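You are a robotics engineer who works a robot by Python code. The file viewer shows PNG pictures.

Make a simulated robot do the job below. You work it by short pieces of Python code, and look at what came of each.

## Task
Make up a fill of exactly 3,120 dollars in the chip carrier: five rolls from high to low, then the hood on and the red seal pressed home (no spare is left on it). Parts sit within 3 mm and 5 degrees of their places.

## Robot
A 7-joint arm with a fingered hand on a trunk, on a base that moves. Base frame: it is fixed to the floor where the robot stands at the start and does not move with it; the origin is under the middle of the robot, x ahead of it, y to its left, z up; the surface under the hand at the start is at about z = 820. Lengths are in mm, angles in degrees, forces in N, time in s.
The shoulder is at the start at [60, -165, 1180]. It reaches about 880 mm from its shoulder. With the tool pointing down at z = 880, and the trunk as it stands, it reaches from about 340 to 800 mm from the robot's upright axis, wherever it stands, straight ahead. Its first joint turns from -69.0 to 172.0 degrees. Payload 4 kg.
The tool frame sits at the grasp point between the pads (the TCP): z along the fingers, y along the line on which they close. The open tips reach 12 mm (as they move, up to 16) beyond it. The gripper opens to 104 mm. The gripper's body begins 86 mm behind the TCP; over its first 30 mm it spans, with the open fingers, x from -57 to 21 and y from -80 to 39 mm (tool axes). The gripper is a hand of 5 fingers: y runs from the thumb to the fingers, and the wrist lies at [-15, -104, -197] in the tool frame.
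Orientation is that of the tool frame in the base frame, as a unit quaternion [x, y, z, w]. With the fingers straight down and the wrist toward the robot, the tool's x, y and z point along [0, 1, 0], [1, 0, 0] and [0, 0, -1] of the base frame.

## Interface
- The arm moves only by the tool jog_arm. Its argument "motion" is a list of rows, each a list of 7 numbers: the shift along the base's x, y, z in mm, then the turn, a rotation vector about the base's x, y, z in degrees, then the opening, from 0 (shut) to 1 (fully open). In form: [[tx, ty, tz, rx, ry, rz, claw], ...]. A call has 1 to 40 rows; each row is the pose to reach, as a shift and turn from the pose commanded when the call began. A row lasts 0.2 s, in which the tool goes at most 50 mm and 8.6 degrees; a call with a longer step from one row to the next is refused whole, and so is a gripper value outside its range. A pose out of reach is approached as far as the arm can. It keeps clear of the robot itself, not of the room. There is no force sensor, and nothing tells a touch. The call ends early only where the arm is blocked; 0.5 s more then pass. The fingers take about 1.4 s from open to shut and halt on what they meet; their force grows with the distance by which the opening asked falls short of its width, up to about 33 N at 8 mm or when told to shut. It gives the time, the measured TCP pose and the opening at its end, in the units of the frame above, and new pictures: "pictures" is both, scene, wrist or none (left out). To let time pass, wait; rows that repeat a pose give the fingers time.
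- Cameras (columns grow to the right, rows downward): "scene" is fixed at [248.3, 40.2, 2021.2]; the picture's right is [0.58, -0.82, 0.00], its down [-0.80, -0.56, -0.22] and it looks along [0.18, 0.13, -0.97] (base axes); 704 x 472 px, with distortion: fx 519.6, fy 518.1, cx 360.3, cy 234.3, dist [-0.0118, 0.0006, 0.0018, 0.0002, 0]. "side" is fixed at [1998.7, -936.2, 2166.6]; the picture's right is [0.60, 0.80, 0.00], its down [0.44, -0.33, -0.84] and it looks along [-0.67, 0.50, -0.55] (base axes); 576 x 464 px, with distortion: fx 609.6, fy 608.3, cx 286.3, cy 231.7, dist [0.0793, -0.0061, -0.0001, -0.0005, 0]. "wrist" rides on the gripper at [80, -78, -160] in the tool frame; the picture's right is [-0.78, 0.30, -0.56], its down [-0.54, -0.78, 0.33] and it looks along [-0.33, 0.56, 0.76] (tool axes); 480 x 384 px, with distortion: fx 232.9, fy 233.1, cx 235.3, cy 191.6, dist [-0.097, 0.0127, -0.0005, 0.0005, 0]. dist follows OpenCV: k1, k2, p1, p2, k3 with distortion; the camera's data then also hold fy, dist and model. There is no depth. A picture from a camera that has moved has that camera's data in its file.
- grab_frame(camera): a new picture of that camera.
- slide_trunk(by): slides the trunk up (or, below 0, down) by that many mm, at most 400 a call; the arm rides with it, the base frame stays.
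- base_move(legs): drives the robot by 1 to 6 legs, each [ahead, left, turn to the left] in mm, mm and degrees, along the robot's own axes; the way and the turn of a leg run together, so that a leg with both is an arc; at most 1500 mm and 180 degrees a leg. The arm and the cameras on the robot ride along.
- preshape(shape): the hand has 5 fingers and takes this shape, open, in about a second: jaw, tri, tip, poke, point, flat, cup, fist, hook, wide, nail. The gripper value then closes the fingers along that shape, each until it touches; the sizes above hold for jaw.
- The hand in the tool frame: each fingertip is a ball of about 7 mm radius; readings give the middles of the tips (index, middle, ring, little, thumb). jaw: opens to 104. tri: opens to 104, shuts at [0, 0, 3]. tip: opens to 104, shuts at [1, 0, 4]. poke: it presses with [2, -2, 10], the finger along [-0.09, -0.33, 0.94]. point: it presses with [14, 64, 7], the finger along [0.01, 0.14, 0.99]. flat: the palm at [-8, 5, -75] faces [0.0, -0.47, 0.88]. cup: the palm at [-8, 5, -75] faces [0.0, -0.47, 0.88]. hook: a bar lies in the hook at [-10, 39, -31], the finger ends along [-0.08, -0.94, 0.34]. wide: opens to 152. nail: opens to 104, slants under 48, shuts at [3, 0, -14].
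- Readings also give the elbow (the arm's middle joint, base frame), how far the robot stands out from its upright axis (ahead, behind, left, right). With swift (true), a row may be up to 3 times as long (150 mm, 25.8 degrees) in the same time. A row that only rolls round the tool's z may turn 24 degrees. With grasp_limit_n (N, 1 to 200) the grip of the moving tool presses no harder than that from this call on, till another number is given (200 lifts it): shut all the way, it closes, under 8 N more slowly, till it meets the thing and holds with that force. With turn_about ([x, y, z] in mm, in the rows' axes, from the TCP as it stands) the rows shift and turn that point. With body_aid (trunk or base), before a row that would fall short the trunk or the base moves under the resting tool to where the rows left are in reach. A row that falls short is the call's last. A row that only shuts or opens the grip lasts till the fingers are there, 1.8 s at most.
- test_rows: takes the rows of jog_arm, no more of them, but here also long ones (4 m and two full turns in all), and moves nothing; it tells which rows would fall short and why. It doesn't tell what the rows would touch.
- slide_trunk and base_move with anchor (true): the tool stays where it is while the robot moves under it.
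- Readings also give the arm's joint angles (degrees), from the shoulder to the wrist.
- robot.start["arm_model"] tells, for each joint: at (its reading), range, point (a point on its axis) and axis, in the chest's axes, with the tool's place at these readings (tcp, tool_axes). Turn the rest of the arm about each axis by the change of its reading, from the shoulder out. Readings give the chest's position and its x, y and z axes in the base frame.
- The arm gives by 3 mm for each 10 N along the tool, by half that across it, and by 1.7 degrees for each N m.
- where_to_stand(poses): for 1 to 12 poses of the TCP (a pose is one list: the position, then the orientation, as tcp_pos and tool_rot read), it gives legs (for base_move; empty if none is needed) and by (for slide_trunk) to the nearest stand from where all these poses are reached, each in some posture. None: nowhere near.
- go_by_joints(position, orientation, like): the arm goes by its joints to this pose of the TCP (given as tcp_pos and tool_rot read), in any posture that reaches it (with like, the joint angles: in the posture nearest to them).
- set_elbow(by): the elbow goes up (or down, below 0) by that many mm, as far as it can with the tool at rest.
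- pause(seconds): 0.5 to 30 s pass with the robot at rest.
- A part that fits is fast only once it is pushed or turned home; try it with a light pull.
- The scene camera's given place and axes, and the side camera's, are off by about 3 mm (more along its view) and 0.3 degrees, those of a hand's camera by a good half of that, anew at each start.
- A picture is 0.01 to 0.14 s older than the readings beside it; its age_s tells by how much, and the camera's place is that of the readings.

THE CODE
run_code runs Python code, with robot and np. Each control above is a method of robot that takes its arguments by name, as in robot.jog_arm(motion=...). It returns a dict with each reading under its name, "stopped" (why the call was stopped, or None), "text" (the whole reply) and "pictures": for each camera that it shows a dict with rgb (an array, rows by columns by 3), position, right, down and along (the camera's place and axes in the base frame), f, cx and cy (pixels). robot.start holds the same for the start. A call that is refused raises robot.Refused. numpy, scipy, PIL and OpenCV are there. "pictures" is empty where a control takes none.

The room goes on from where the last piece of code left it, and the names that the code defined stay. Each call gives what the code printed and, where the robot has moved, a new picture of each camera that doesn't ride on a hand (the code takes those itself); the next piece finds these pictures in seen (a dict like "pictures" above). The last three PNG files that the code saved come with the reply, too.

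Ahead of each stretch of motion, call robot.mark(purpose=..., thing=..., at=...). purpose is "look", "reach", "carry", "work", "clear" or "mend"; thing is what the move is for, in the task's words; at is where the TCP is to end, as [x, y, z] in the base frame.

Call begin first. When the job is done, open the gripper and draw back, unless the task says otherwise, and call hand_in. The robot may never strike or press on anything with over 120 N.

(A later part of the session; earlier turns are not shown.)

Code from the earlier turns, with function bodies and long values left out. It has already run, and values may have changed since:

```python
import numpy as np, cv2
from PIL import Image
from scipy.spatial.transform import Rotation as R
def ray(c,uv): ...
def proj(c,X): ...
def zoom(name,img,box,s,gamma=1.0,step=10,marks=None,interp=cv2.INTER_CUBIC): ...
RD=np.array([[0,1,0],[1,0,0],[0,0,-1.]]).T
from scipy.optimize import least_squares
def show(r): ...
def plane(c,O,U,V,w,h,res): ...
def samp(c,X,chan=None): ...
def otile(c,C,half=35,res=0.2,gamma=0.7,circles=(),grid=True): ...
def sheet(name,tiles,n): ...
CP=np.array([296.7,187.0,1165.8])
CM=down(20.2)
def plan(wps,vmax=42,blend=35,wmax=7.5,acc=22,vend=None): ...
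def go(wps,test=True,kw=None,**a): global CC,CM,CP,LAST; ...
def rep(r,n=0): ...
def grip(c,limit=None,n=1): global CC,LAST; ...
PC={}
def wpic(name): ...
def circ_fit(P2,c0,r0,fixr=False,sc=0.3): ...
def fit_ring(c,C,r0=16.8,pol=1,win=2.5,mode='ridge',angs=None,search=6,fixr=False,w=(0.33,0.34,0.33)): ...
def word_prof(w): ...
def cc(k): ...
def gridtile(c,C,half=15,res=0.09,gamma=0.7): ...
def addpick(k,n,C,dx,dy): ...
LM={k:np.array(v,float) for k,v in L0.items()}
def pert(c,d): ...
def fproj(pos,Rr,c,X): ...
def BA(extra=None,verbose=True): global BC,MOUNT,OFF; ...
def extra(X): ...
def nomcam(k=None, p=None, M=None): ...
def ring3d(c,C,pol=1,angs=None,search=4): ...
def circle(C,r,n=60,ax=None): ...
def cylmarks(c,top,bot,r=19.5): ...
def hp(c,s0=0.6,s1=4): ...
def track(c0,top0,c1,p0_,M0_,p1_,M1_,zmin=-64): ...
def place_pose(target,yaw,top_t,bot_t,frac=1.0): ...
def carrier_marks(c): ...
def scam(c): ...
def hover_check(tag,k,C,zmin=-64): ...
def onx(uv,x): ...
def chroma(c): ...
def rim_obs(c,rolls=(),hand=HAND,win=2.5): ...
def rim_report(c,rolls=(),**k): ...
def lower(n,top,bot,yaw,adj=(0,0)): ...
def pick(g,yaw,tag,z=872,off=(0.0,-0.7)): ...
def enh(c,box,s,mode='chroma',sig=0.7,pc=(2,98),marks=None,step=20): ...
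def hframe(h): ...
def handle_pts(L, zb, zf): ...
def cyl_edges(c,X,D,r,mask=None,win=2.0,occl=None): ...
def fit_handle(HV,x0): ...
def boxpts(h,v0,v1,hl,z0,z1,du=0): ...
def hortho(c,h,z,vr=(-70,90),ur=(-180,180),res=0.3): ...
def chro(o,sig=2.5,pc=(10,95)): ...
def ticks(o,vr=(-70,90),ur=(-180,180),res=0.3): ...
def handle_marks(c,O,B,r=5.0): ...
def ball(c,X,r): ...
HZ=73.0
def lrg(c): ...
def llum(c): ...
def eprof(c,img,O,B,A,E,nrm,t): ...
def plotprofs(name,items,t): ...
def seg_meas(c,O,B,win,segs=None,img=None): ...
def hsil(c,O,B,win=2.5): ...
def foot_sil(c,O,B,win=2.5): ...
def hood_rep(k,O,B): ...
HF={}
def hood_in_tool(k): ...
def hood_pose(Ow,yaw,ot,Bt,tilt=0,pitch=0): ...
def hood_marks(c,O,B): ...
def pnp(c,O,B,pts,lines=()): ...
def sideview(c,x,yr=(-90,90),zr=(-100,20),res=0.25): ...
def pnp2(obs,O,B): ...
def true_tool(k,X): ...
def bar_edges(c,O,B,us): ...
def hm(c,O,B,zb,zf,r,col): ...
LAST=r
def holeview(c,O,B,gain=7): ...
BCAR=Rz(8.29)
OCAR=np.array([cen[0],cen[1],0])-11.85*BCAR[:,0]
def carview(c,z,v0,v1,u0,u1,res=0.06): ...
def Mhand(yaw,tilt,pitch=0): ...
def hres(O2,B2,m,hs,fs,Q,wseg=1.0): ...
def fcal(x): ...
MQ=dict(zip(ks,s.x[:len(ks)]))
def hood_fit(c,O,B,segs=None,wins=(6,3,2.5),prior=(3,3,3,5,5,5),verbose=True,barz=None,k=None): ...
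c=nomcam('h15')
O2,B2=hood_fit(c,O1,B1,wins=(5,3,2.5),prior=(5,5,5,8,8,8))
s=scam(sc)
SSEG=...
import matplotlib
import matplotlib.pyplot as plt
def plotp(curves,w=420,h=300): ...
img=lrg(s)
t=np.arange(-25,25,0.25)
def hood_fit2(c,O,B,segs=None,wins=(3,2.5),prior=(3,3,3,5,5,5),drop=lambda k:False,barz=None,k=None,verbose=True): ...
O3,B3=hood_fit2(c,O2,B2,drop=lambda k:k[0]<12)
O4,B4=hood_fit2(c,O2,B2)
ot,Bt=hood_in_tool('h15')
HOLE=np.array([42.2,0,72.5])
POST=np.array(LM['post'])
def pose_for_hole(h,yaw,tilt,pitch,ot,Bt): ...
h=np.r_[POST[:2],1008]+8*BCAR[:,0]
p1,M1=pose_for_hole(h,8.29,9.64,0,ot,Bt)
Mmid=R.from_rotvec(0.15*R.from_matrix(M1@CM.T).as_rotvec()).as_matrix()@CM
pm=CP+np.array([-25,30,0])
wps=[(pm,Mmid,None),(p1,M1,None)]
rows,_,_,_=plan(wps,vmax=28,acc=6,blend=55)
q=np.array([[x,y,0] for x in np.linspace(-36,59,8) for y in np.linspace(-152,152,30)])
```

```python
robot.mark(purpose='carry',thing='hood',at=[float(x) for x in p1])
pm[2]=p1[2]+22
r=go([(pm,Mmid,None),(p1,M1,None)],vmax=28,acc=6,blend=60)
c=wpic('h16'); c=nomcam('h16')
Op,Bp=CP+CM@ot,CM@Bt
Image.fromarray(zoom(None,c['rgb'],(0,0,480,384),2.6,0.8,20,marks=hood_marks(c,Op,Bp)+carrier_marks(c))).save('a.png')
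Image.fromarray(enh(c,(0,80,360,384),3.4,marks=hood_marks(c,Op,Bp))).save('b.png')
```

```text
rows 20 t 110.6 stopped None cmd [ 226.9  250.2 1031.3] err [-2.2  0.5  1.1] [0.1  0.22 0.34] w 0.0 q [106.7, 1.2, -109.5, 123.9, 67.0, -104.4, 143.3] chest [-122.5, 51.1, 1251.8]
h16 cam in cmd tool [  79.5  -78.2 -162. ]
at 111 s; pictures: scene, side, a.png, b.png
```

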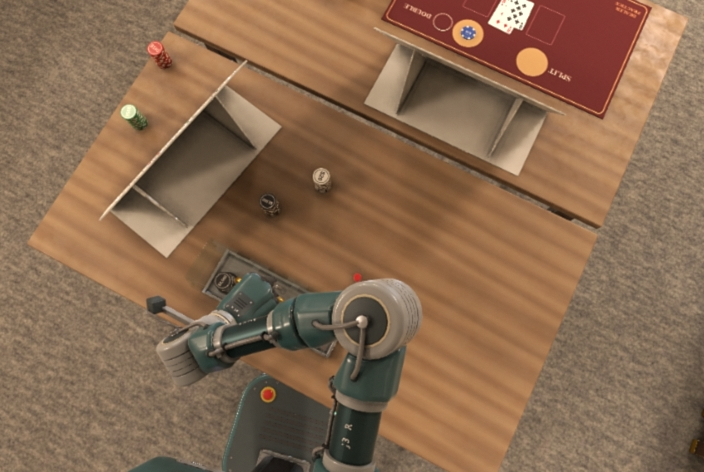

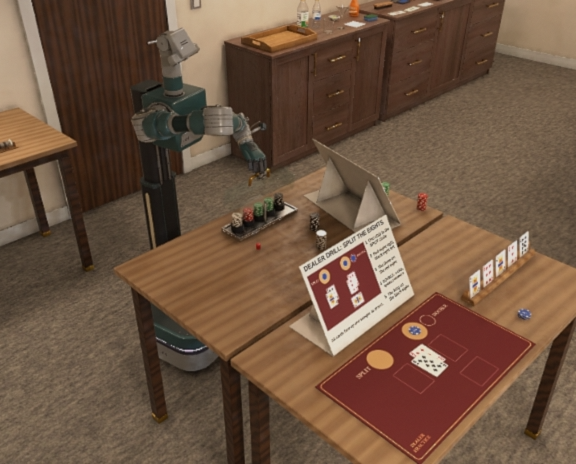

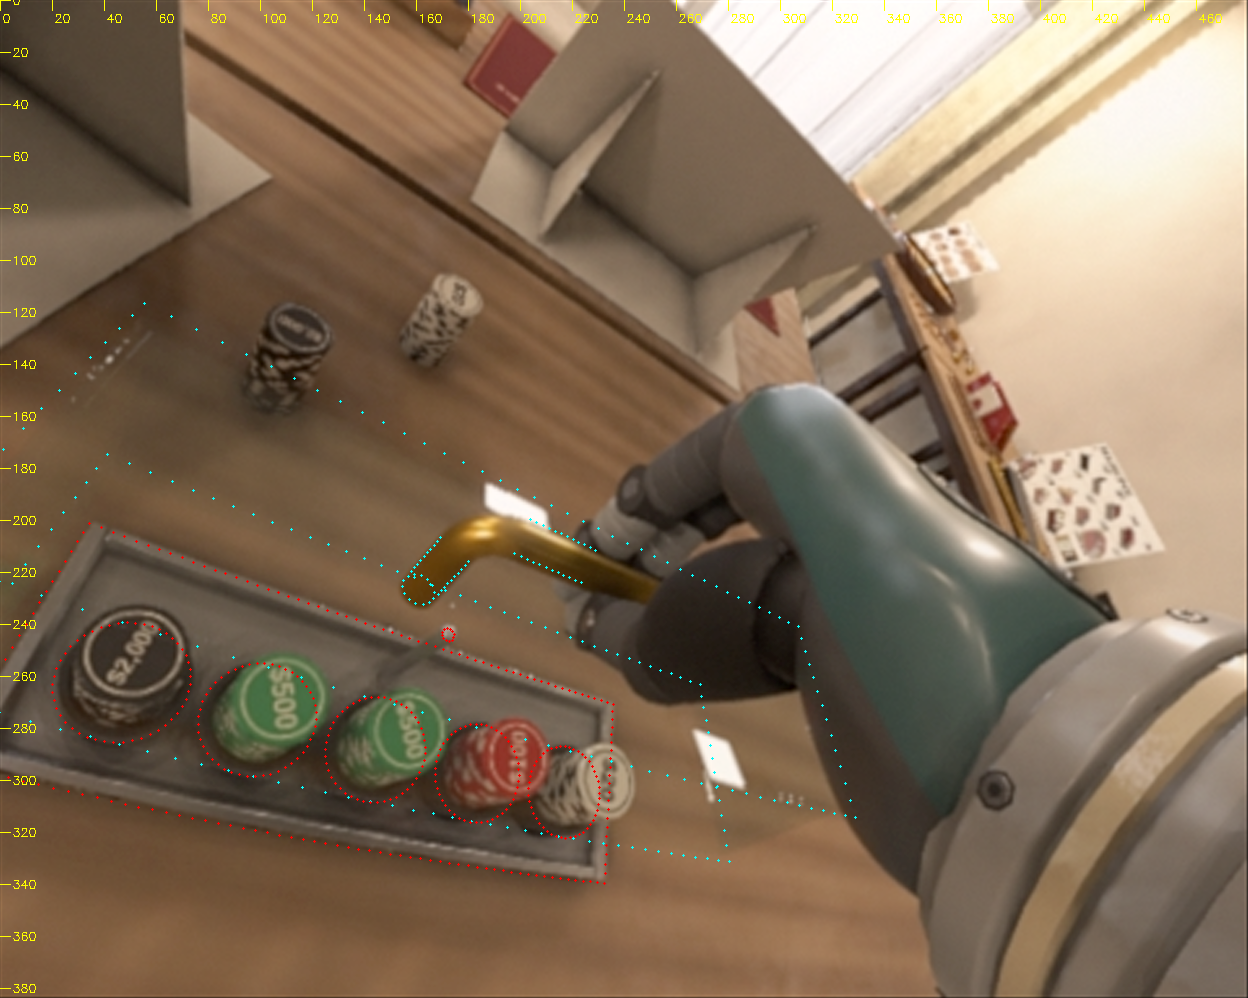

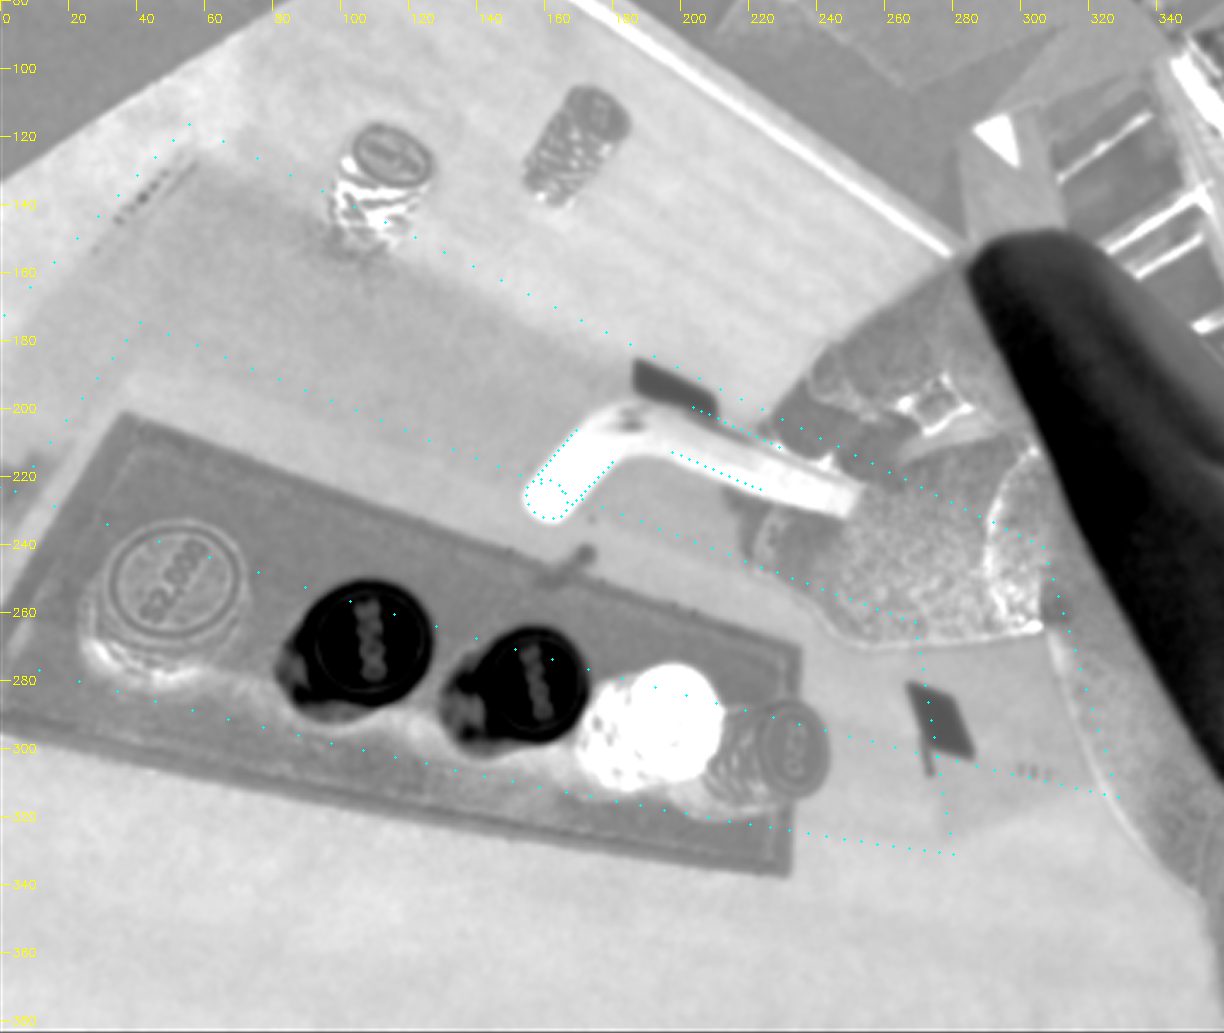

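```python
print([ (j['range']) for j in robot.start['arm_model']['joints']] if 'joints' in robot.start['arm_model'] else robot.start['arm_model'])
print(LAST['text'])
wpic('h17'); c=nomcam('h17')
Ba=Bp@R.from_euler('Z',3,degrees=True).as_matrix()
O5,B5=hood_fit2(c,Op,Ba,segs=[0,1,2,3,7,8,13],wins=(7,4,3,2.5),prior=(3,3,2,5,3,6)); hood_rep('h17',O5,B5)
Image.fromarray(enh(c,(0,80,360,384),3.4,marks=hood_marks(c,O5,B5))).save('a.png')
Image.fromarray(enh(c,(0,80,360,384),3.4,mode='lum',marks=hood_marks(c,O5,B5))).save('b.png')
rim_report(c)
```

```text
{'at': [87.48, 29.81, -58.69, 125.84, 65.63, -115.44, 80.9], 'range': [[-66.0, 170.0], [-23.0, 147.0], [-147.0, 147.0], [2.0, 144.0], [-164.0, 164.0], [-115.0, 115.0], [-172.0, 172.0]], 'point': [[57.0, -92.8, 0.2], [57.0, -162.8, 0.4], [145.5, -213.5, -3.2], [360.7, -317.0, -1.6], [365.0, -224.9, 47.4], [333.2, -30.6, 140.1], [366.5, -30.7, 96.3]], 'axis': [[0.0, -1.0, 0.0019], [-0.0415, -0.0019, -0.9991], [0.867, -0.4971, -0.0351], [-0.2226, -0.4493, 0.8652], [-0.1461, 0.8928, 0.426], [0.7862, -0.1566, 0.5978], [0.605, -0.0022, -0.7962]], 'slides': [False, False, False, False, False, False, False], 'tcp': [438.5, -16.2, -56.8], 'tool_axes': [[0.0, 1.0, -0.0028], [1.0, 0.0, 0.004], [0.004, -0.0028, -1.0]]}
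time_s: 110.6
tcp_pos: [224.7, 250.7, 1032.4]
tool_rot: [0.717, 0.692, 0.049, 0.076]
width: 0.0
shape: tri
fingertips: [[8.4, 4.3, 3.8], [-8.5, 1.9, 3.0], [-25.3, -4.0, -66.0], [-37.1, -6.1, -70.0], [-0.2, -3.3, 2.2]]
joint angles: [106.7, 1.2, -109.5, 123.9, 67.0, -104.4, 143.3]
elbow: [291.6, 42.3, 1343.9]
joints allow a turn about the tool's z of: [30.0, -100.0]
trunk travel left (down, up): [-745.0, 165.0]
robot x, y, heading: [-126.4, 52.0, 20.2]
stands out: [466.0, 240.0, 240.0, 240.0]
chest position: [-122.5, 51.1, 1251.8]
chest axes: [[0.9377, 0.3474, -0.0029], [-0.3474, 0.9377, 0.0008], [0.003, 0.0003, 1.0]]
h17 cam in cmd tool [  79.5  -78.2 -162. ]
  seg res [(0, 1.3), (1, -0.3), (2, -3.3), (3, -0.1), (7, 3.7), (8, -0.9), (13, 0.1)]
  sd [0.64 0.36 0.82 0.46 0.28 0.22] med abs 0.25
h17 origin [207.7 248.8 942.6] yaw 8.16 tilt(far down) 9.69 pitch(left up) -0.88 bar in tool [  2.2   2.3 -19.7]
   left 15 outward offset -1.10 +- 0.13  first/last third -1.20 -1.10
   far 50 outward offset 1.60 +- 0.63  first/last third 1.60 2.00
   right 15 outward offset 0.10 +- 0.98  first/last third 0.80 0.00
at 111 s; pictures: a.png, b.png
```

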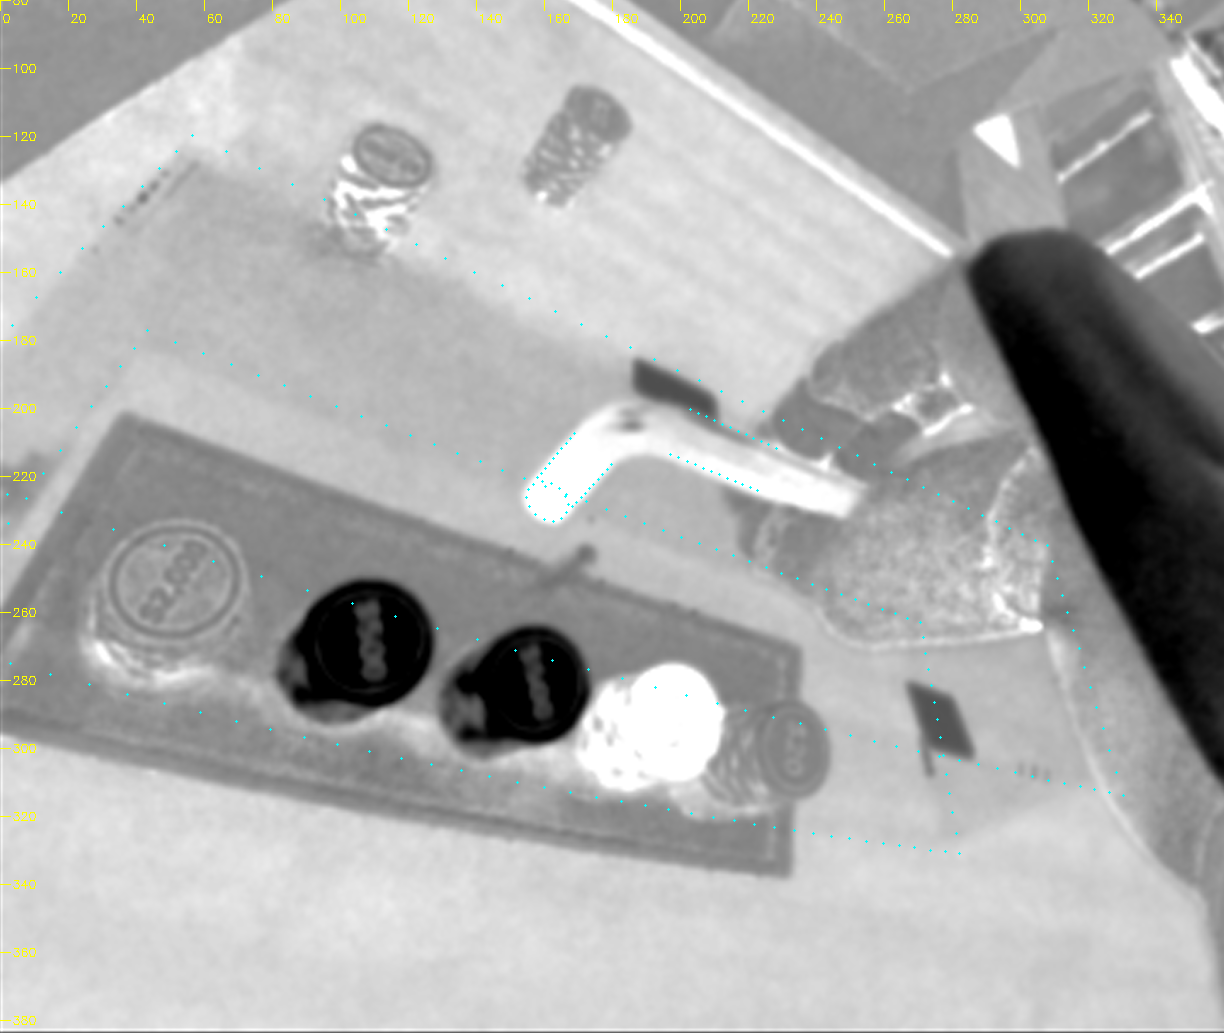

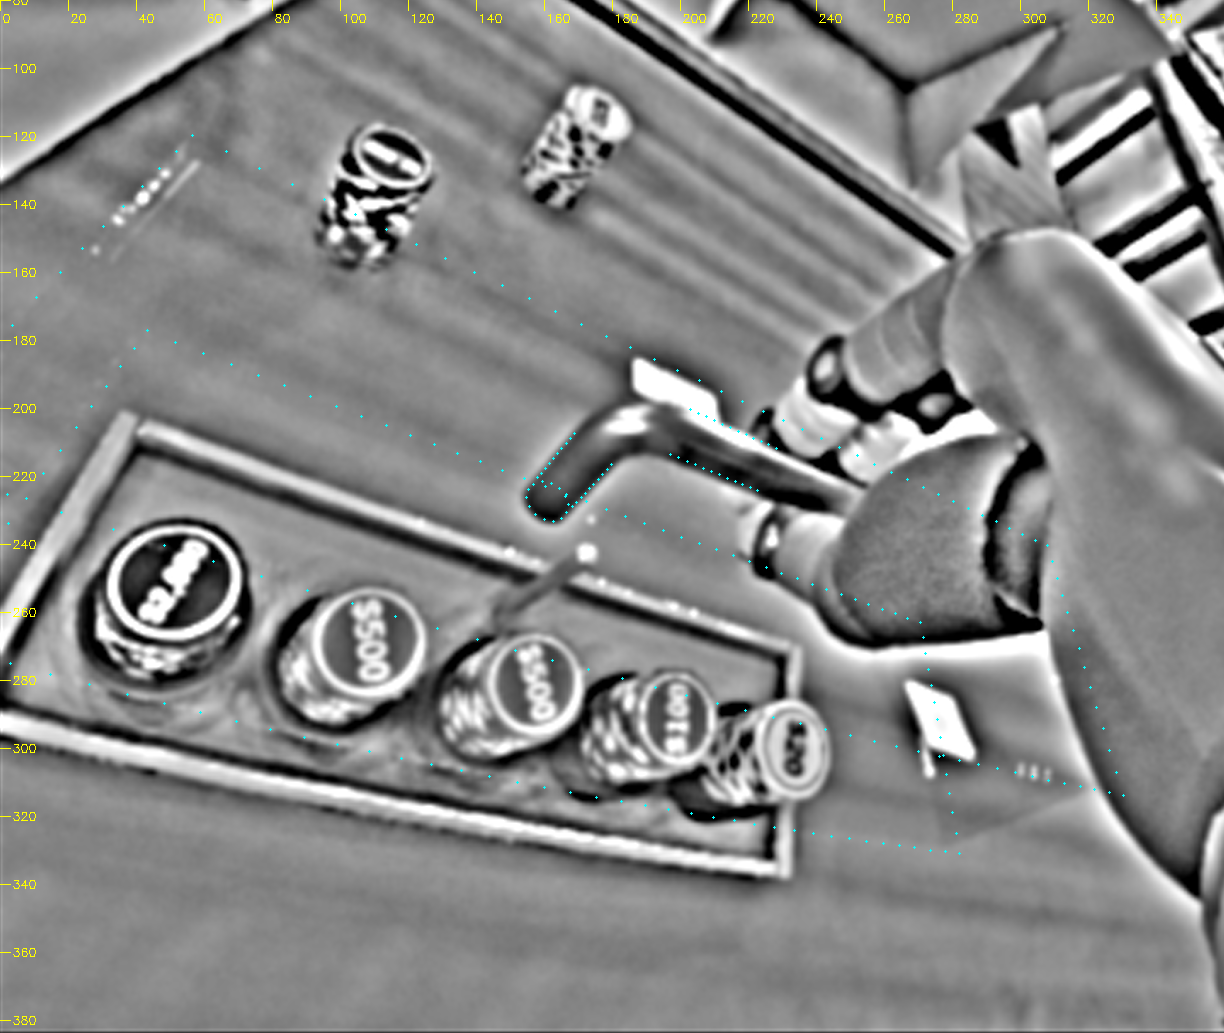

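```python
SEG2=[('topL',(-25,152,HZ),(10,152,HZ),(0,1,0),1),('topL',(14,152,HZ),(52,152,HZ),(0,1,0),1),
 ('topF',(58,118,HZ),(58,146,HZ),(1,0,0),1),('topF',(58,35,HZ),(58,75,HZ),(1,0,0),1),
 ('botF',(56,105,0),(56,142,0),(1,0,0),-1),('botF',(56,55,0),(56,100,0),(1,0,0),-1),
 ('botL',(25,149,0),(52,149,0),(0,1,0),-1),
 ('topN',(-36,-140,HZ),(-36,-75,HZ),(-1,0,0),1),('botN',(-36,-145,0),(-36,-85,0),(-1,0,0),1),
 ('vertNR',(-36,-152,8),(-36,-152,50),(-.7,-.7,0),1),('botR',(-25,-149,0),(45,-149,0),(0,-1,0),-1),('botF',(56,-60,0),(56,-10,0),(1,0,0),-1)]
t=np.arange(-12,12,0.1)
c15=nomcam('h15')
Image.fromarray(plotp([(t,eprof(c15,lrg(c15),O4,B4,np.array(A,float),E,nr,t),n+str(A)) for n,A,E,nr,sg in SEG2],h=220)).save('a.png')
Image.fromarray(plotp([(t,eprof(c,lrg(c),Op,Bp,np.array(A,float),E,nr,t),n+str(A)) for n,A,E,nr,sg in SEG2],h=220)).save('b.png')
```

```text
at 111 s; pictures: a.png, b.png
```

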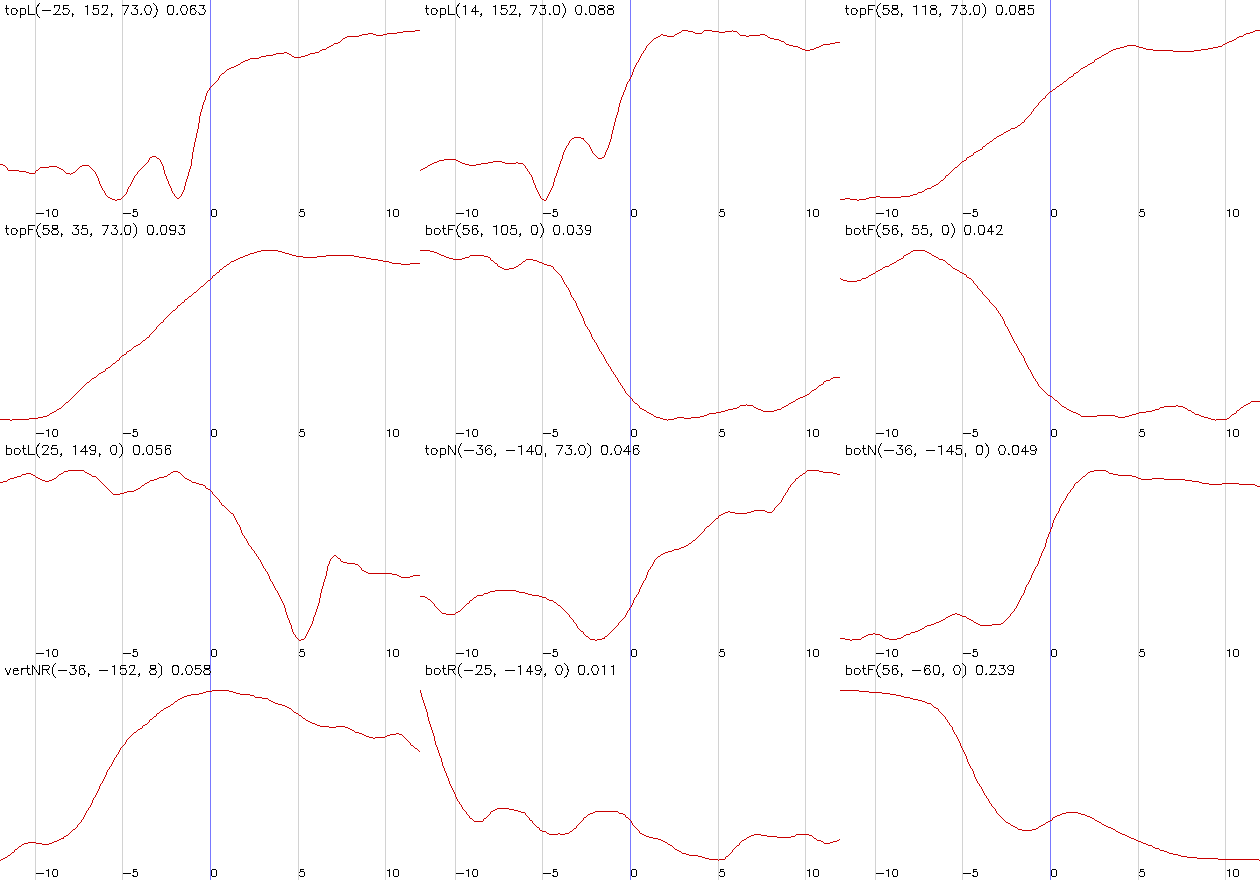

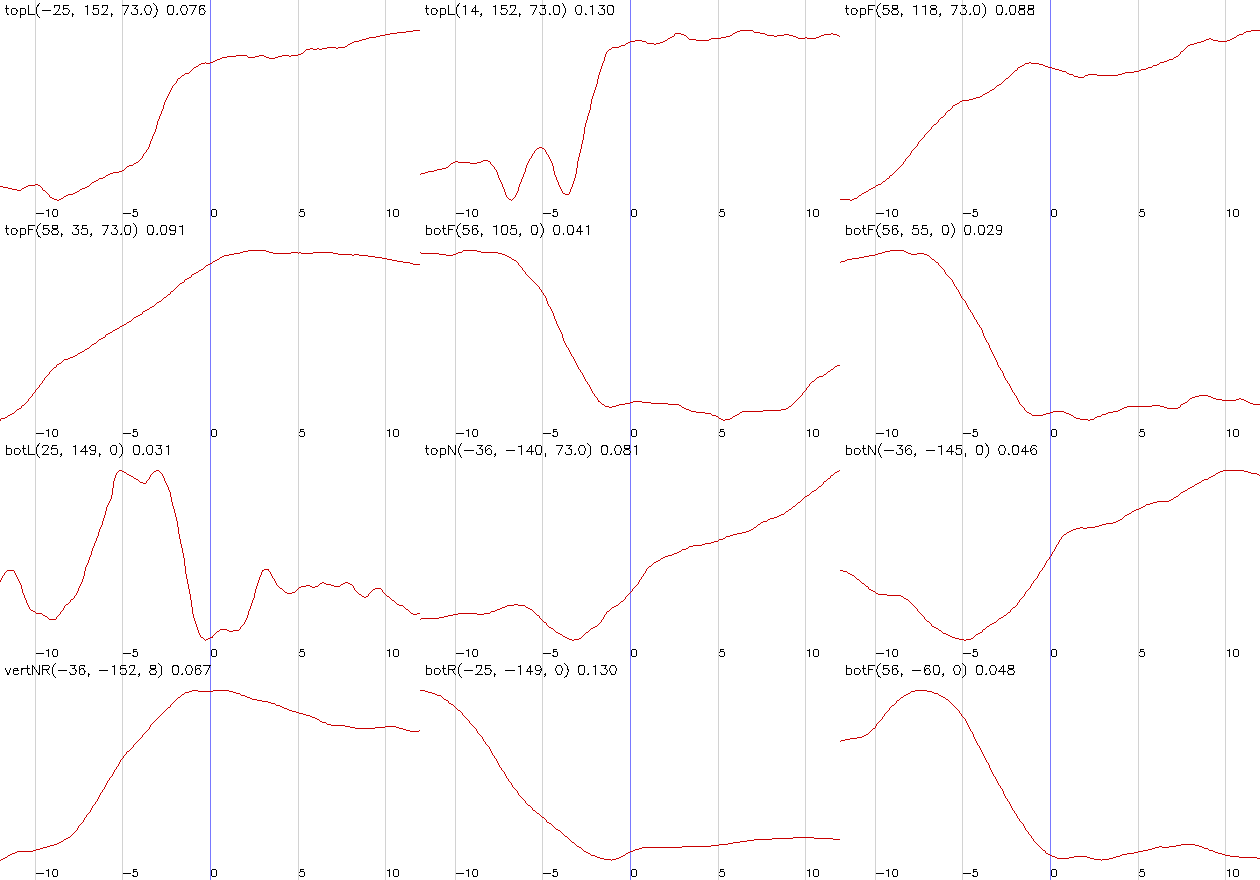

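```python
def flat_fit(k):
    c_=nomcam(k); O,B=HF[k]; e=R.from_matrix(B).as_euler('ZYX',degrees=True); x0=np.array([O[0],O[1],e[0]])
    pose=lambda x:(np.array([x[0],x[1],819.]),R.from_euler('Z',x[2],degrees=True).as_matrix())
    m=seg_meas(c_,O,B,2.5); hs=hsil(c_,O,B); fs=foot_sil(c_,O,B)
    s_=least_squares(lambda x:hres(*pose(x),m,hs,fs,MQ),x0,loss='cauchy'); print(k,s_.x.round(2),np.median(np.abs(s_.fun)).round(2)); return pose(s_.x)
FF={k:flat_fit(k) for k in ['h2','h7','h8','h11','h12']}
for k,fn in [('h12','a.png'),('h7','b.png'),('h8','c.png')]:
    c_=nomcam(k); Image.fromarray(plotp([(t,eprof(c_,lrg(c_),*FF[k],np.array(A,float),E,nr,t),k+n+str(A)) for n,A,E,nr,sg in SEG2],h=220)).save(fn)
```

```text
h2 [526.75 -63.42   9.31] 0.23
h7 [494.05 -45.17  15.33] 0.36
h8 [495.81 -45.52  15.28] 0.27
h11 [479.1  -51.26  13.23] 0.19
h12 [478.22 -51.33  12.63] 0.18
at 111 s; pictures: a.png, b.png, c.png
```

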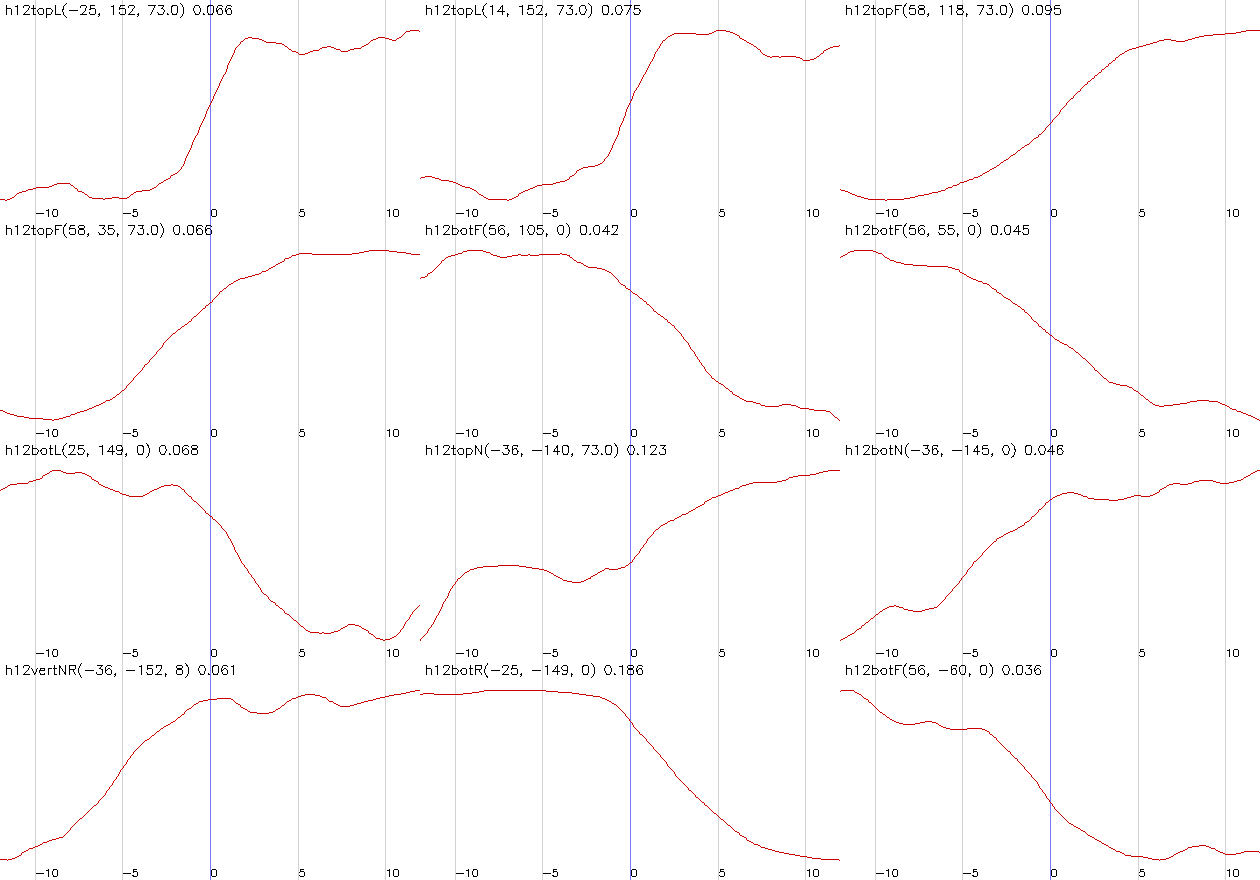

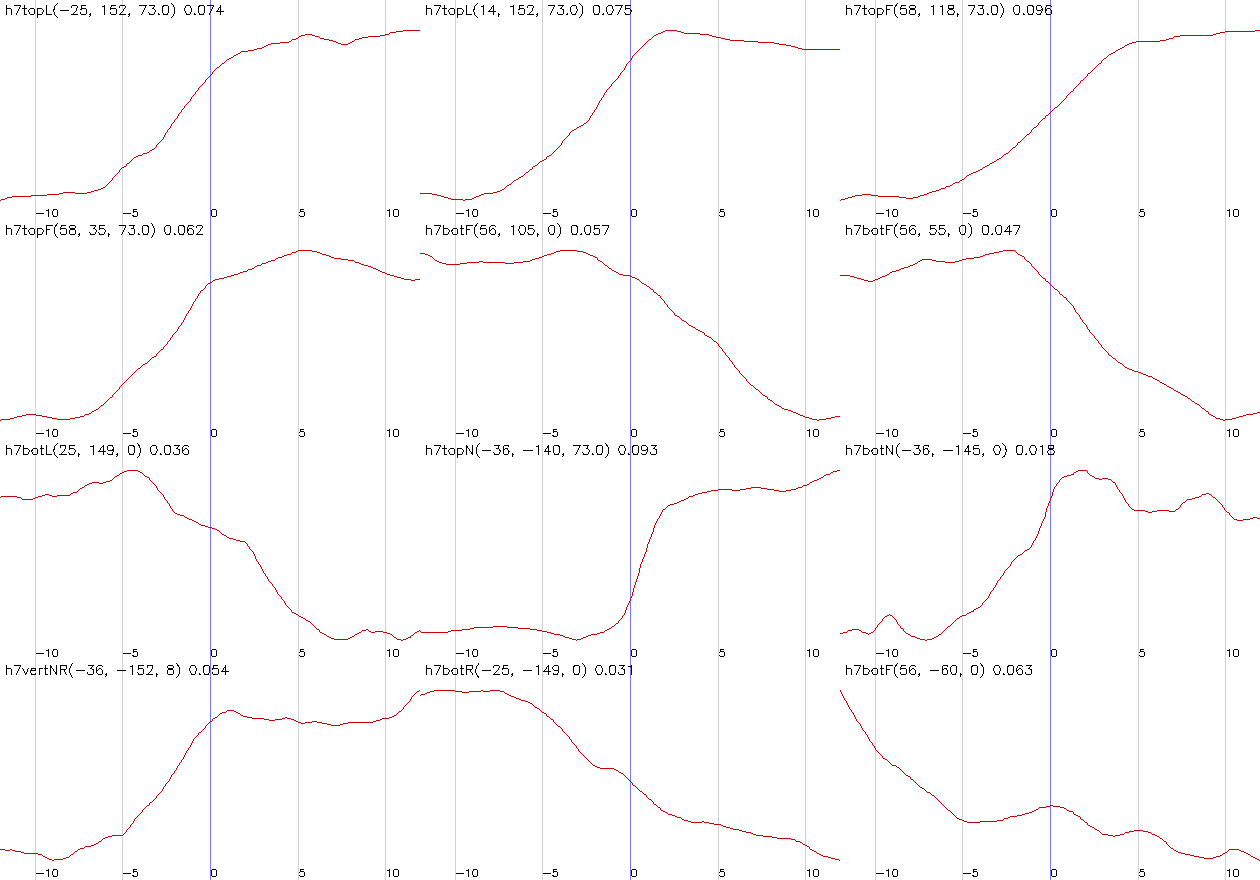

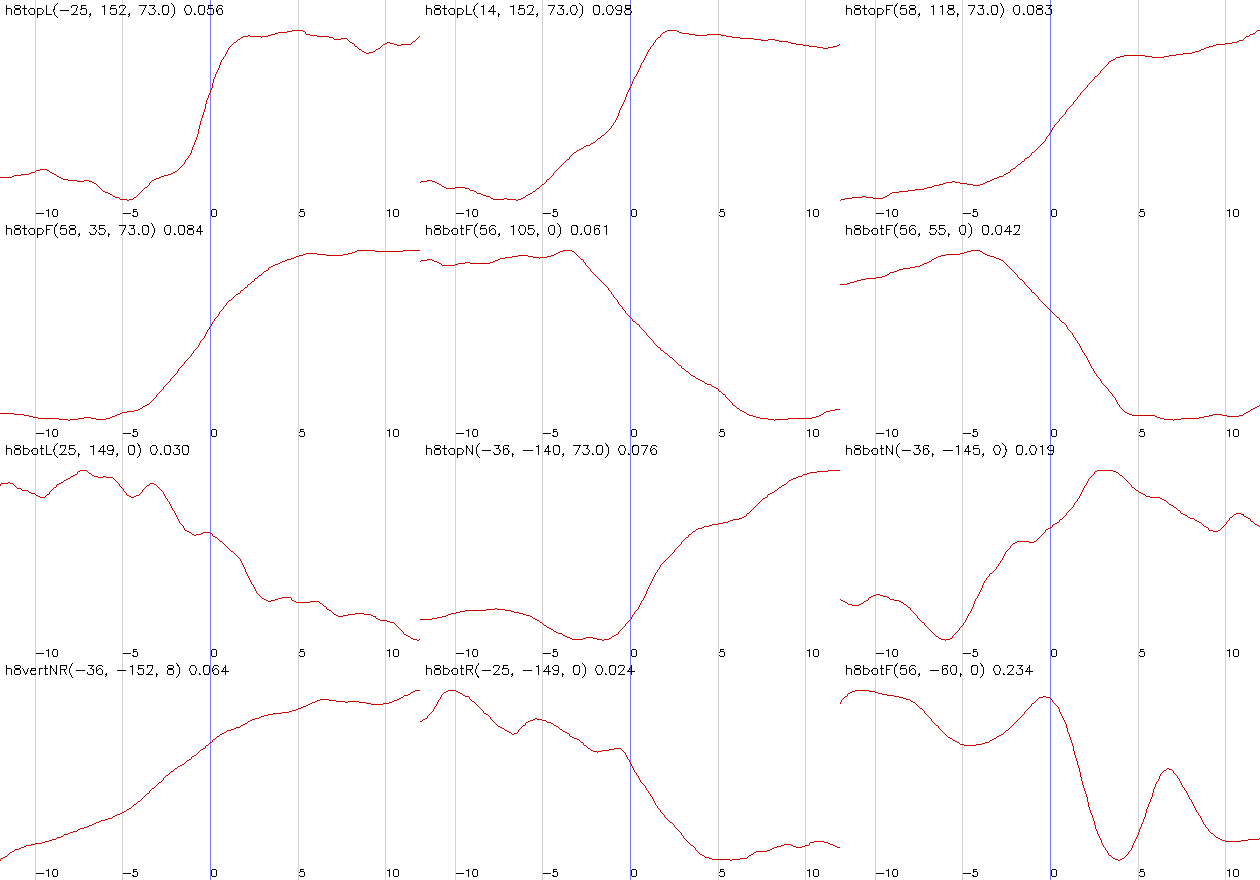

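```python
def edge_mid(p,t,sg,t0,w=4.5):
    # centre of a blurred step: fit a+b*tanh((t-m)/s) near t0
    sel=(np.abs(t-t0)<w+2); tt=t[sel]; pp=sg*p[sel]
    f=lambda x:x[0]+x[1]*np.tanh((tt-x[2])/x[3])-pp
    s_=least_squares(f,[pp.mean(),max(np.ptp(pp)/2,1e-3),t0,2.0],bounds=([-9,0,t0-w,0.5],[9,9,t0+w,6]))
    return s_.x[2],s_.x[1]*2,s_.x[3]
SEG3=[('topL',(-25,152,HZ),(10,152,HZ),(0,1,0),1),('topL',(14,152,HZ),(52,152,HZ),(0,1,0),1),
 ('topF1',(58,118,HZ),(58,146,HZ),(1,0,0),1),('topF2',(58,35,HZ),(58,75,HZ),(1,0,0),1),
 ('botF1',(56,105,0),(56,142,0),(1,0,0),-1),('botF2',(56,55,0),(56,100,0),(1,0,0),-1),
 ('topN',(-36,-140,HZ),(-36,-75,HZ),(-1,0,0),1),('botN',(-36,-145,0),(-36,-85,0),(-1,0,0),1),
 ('vertNR',(-36,-152,8),(-36,-152,50),(-.707,-.707,0),1),('botF3',(56,-20,0),(56,25,0),(1,0,0),-1)]
T0=dict(topL=0,topF1=0,topF2=-1.5,botF1=0,botF2=0,topN=0.5,botN=-1,vertNR=-4,botF3=0)
def meas3(c_,O,B,segs=SEG3,T=T0):
    img=lrg(c_); t=np.arange(-14,14,0.1); out=[]
    for n,A,E,nr,sg in segs:
        p=eprof(c_,img,O,B,np.array(A,float),E,nr,t); out.append(edge_mid(p,t,sg,T[n],w=2.5 if n in('topL','topN') else 4.5))
    return np.array(out)
print([s_[0] for s_ in SEG3])
for k in FF: 
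    o=meas3(nomcam(k),*FF[k]); print(k,o[:,0].round(1),(o[:,1]*1e3).round(0)); hood_rep(k,*FF[k])
o=meas3(c15,O4,B4); print('h15',o[:,0].round(1),(o[:,1]*1e3).round(0))
o=meas3(c,O5,B5); print('h17',o[:,0].round(1),(o[:,1]*1e3).round(0))
for k in ['h11','h12','h13','h15']: print(k,PC[k][0].round(1))
```

```text
['topL', 'topL', 'topF1', 'topF2', 'botF1', 'botF2', 'topN', 'botN', 'vertNR', 'botF3']
h2 [-1.2 -1.  -0.8 -0.4  1.   0.6  1.2 -1.  -1.3  2.4] [ 54.  58.  65.  55.  63.  47.  42.  15.  37. 154.]
h2 origin [526.7 -63.4 819. ] yaw 9.31 tilt(far down) 0.00 pitch(left up) 0.00 bar in tool [-1.   1.1 -1. ]
h7 [-1.4 -1.3  0.  -2.6  3.5  1.7  0.6 -2.  -2.5  3.2] [57. 55. 97. 66. 50. 35. 79. 16. 48. 28.]
h7 origin [494.  -45.2 819. ] yaw 15.33 tilt(far down) 0.00 pitch(left up) 0.00 bar in tool [  4.1   7.4 -19.8]
h8 [-0.3 -0.3  0.6 -0.4  0.7  1.3  1.3 -2.7 -2.3  1.8] [51. 75. 66. 84. 59. 46. 52. 21. 57. 62.]
h8 origin [495.8 -45.5 819. ] yaw 15.28 tilt(far down) 0.00 pitch(left up) 0.00 bar in tool [-1.3 -0.3  1. ]
h11 [-0.2 -0.3 -0.1 -0.4  1.5  1.5  0.4 -2.8 -4.6  0.6] [ 48.  61. 107.  48.  59.  39.  41.  27.  48.  59.]
h11 origin [479.1 -51.3 819. ] yaw 13.23 tilt(far down) 0.00 pitch(left up) 0.00 bar in tool [  0.7 -18.4  22.9]
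h12 [-0.3 -0.   0.5 -2.5  3.3  0.2  1.2 -4.3 -5.3  0.8] [59. 65. 95. 73. 48. 47. 61. 37. 56. 39.]
h12 origin [478.2 -51.3 819. ] yaw 12.63 tilt(far down) 0.00 pitch(left up) 0.00 bar in tool [  1.    1.9 -18.1]
h15 [-0.5 -0.3 -1.5 -3.1 -2.2 -2.2  0.8 -0.4 -5.7 -4.5] [42. 62. 76. 92. 36. 39. 26. 43. 54. 19.]
h17 [-0.9 -0.2 -4.5 -2.4 -2.8 -2.9  0.6 -0.3 -5.9 -3.1] [50. 98. 62. 76. 38. 27. 41. 30. 66. 30.]
h11 [495.9 -47.5 952.8]
h12 [479.6 -52.  910.9]
h13 [479.6 -52.  910.9]
h15 [494.2 -48.6 948.9]
at 111 s; pictures: none, as the robot has not moved
```

```python
CAL=dict(topL=(-0.2,0.4),topF1=(0.2,0.9),topF2=(-1.2,1.1),botF1=(0.3,1.5),botF2=(0.3,1.5),topN=(0.9,0.6),botN=(-1.2,1.2),vertNR=(-4.9,1.2),botF3=(0.3,2))
def hood_fit3(c_,O,B,k,segs=SEG3,barz=(-19.5,1.5),tilt=None,n=2,drop=lambda k:False,verbose=True):
    piv=np.array([0,0,108.]); p,M=PC[k][:2]; T={a:b[0] for a,b in CAL.items()}
    for it in range(n):
        o=meas3(c_,O,B,segs,T); rays=[ray(c_,proj(c_,O+B@((np.array(A)+E)/2.+m_[0]*np.array(nr)))[0]) for (nm,A,E,nr,sg),m_ in zip(segs,o)]
        hs={a:v for a,v in hsil(c_,O,B).items() if not drop(a)}; fs=foot_sil(c_,O,B)
        def pose(x):
            B2=B@R.from_rotvec(np.radians(x[3:])).as_matrix(); return O+B@piv+B@x[:3]-B2@piv,B2
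        def f(x):
            O2,B2=pose(x); r=[]
            for (nm,A,E,nr,sg),(ro,rd) in zip(segs,rays):
                X=O2+B2@((np.array(A)+E)/2.+CAL[nm][0]*np.array(nr)); nn=np.cross(B2@(np.array(E,float)-A),rd); nn/=np.linalg.norm(nn)
                r.append((X-ro)@nn/(abs(nn@(B2@np.array(nr,float)))*CAL[nm][1]))
            r.append(((M.T@(O2+B2@[0,0,110]-p))[2]-barz[0])/barz[1])
            if tilt is not None: r.append((R.from_matrix(B2).as_euler('ZYX',degrees=True)[1]-tilt)/0.02)
            return np.r_[r,0.6*hres(O2,B2,[],hs,fs,MQ)]
        s_=least_squares(f,np.zeros(6),loss='soft_l1'); s_=least_squares(f,s_.x,loss='cauchy',f_scale=1.5); O,B=pose(s_.x)
    if verbose: print('  res',s_.fun[:len(segs)+1].round(1),'cost %.1f'%s_.cost,'sd',np.sqrt(np.diag(np.linalg.inv(s_.jac.T@s_.jac))).round(2))
    return O,B
def hole_rep(O,B,P=None):
    P=POST if P is None else P; d=BCAR.T@(O+B@HOLE-P); fb=BCAR.T@(O+B@[55,0,0]-P); print('   hole-post (v,u,z)',d.round(1),' far wall foot',fb.round(1))
Oa,Ba=hood_fit3(c15,O4,B4,'h15',drop=lambda k:k[0]<12); hood_rep('h15',Oa,Ba)
O6,B6=hood_fit3(c,O5,B5,'h17'); hood_rep('h17',O6,B6); hole_rep(O6,B6)
for tl in (9,10,11,12):
    Ot,Bt_=hood_fit3(c,O6,B6,'h17',tilt=tl); hood_rep('h17',Ot,Bt_); hole_rep(Ot,Bt_)
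Image.fromarray(zoom(None,c['rgb'],(130,190,230,290),10,0.7,10,marks=[(proj(c,circle(POST-[0,0,2],3.5,16)),(255,0,0)),(proj(c,O6+circle(HOLE,5,20)@B6.T),(0,255,255))])).save('a.png')
```

```text
res [ 0.6 -0.3 -0.8 -0.2  0.2  0.2 -0.5  0.4 -0.1 -1.   0.5] cost 3.0 sd [0.65 0.4  0.88 0.45 0.44 0.21]
h15 origin [472.2 -50.3 860.1] yaw 24.65 tilt(far down) 11.13 pitch(left up) 2.99 bar in tool [  1.9   3.4 -18.7]
  res [ 1.1 -0.8 -4.8 -0.2 -0.3 -0.3 -0.3 -0.1 -0.1 -0.3  1.2] cost 5.8 sd [0.73 0.43 0.93 0.49 0.36 0.22]
h17 origin [206.6 249.1 941.2] yaw 8.46 tilt(far down) 10.88 pitch(left up) -0.32 bar in tool [  1.9   3.3 -17.7]
   hole-post (v,u,z) [ 8.7 -0.9 85.8]  far wall foot [ 7.6 -1.3 12.2]
  res [ 0.8 -0.6 -5.  -1.4 -2.6 -2.7 -0.8 -2.  -0.4 -2.2 -0.6] cost 10.8 sd [0.5  0.34 0.73 0.4  0.02 0.24]
h17 origin [208.8 248.2 943. ] yaw 8.18 tilt(far down) 9.00 pitch(left up) -1.47 bar in tool [  2.4   2.1 -20.4]
   hole-post (v,u,z) [ 8.6 -0.9 89.3]  far wall foot [ 9.9 -2.8 15.8]
  res [ 1.  -0.6 -5.  -0.7 -1.4 -1.5 -0.5 -1.  -0.4 -1.4  0.3] cost 7.3 sd [0.5  0.34 0.69 0.39 0.02 0.22]
h17 origin [207.5 248.6 942.2] yaw 8.32 tilt(far down) 10.00 pitch(left up) -0.93 bar in tool [  2.2   2.7 -19.1]
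   hole-post (v,u,z) [ 8.6 -0.9 87.6]  far wall foot [ 8.6 -2.1 14. ]
  res [ 1.  -0.8 -4.6 -0.5 -0.2 -0.1 -0.3 -0.1 -0.  -0.   1.3] cost 5.8 sd [0.55 0.36 0.74 0.4  0.02 0.21]
h17 origin [206.5 249.1 941.1] yaw 8.49 tilt(far down) 11.00 pitch(left up) -0.25 bar in tool [  1.9   3.4 -17.5]
   hole-post (v,u,z) [ 8.7 -0.9 85.5]  far wall foot [ 7.4 -1.2 11.9]
  res [ 0.6 -1.3 -3.6 -1.1  1.1  1.2  0.   0.6  0.7  2.2  2.7] cost 10.5 sd [0.64 0.42 0.82 0.48 0.02 0.27]
h17 origin [205.7 249.7 939.6] yaw 8.75 tilt(far down) 12.00 pitch(left up) 0.51 bar in tool [  1.5   4.3 -15.4]
   hole-post (v,u,z) [ 9.1 -1.  83. ]  far wall foot [ 6.5 -0.3  9.5]
at 111 s; pictures: a.png
```

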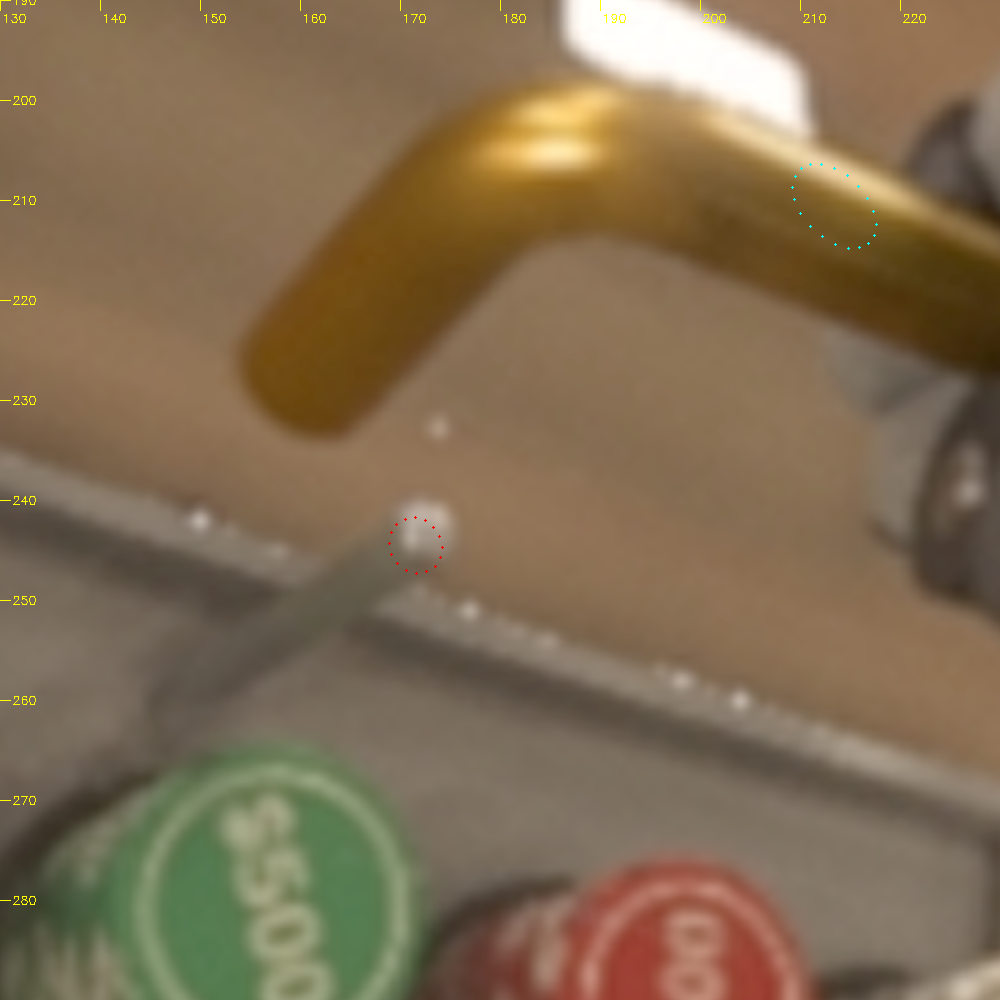

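```python
HF['h17']=(O6,B6)
V,U=BCAR[:,0],BCAR[:,1]; Zv=np.array([0,0,1.])
P17=CP.copy()
pa=P17+1.5*V-26*Zv; pb=P17-8.3*V-66*Zv
robot.mark(purpose='carry',thing='hood',at=[float(x) for x in P17-18*V-110*Zv])
r=go([(pa,None,None),(pb,None,None)],vmax=8,acc=3,blend=10)
wpic('h18'); c=nomcam('h18')
ot,Bt=hood_in_tool('h17'); Op,Bp=CP+CM@ot,CM@Bt
Image.fromarray(zoom(None,c['rgb'],(0,80,360,384),3.4,0.8,20,marks=hood_marks(c,Op,Bp)+carrier_marks(c))).save('a.png')
Image.fromarray(enh(c,(0,80,360,384),3.4,marks=hood_marks(c,Op,Bp))).save('b.png')
Image.fromarray(zoom(None,c['rgb'],(140,170,240,270),10,0.7,10,marks=[(proj(c,circle(POST-[0,0,2],3.5,16)),(255,0,0)),(proj(c,Op+circle(HOLE,5,20)@Bp.T),(0,255,255))])).save('c.png')
rim_report(c)
```

```text
rows 10 t 113.7 stopped None cmd [218.6 249.  965.3] err [-1.8  1.2  0.1] [0.1  0.22 0.34] w 0.0 q [95.7, -1.2, -116.1, 121.4, 56.8, -105.8, 147.3] chest [-123.2, 52.1, 1257.3]
h18 cam in cmd tool [  79.8  -78.  -161.8]
   left 15 outward offset -0.40 +- 0.11  first/last third -0.40 -0.50
   far 41 outward offset 1.50 +- 0.90  first/last third 1.60 1.50
   right 8 outward offset -0.55 +- 0.33  first/last third -0.45 -0.30
at 114 s; pictures: scene, side, a.png, b.png, c.png
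```

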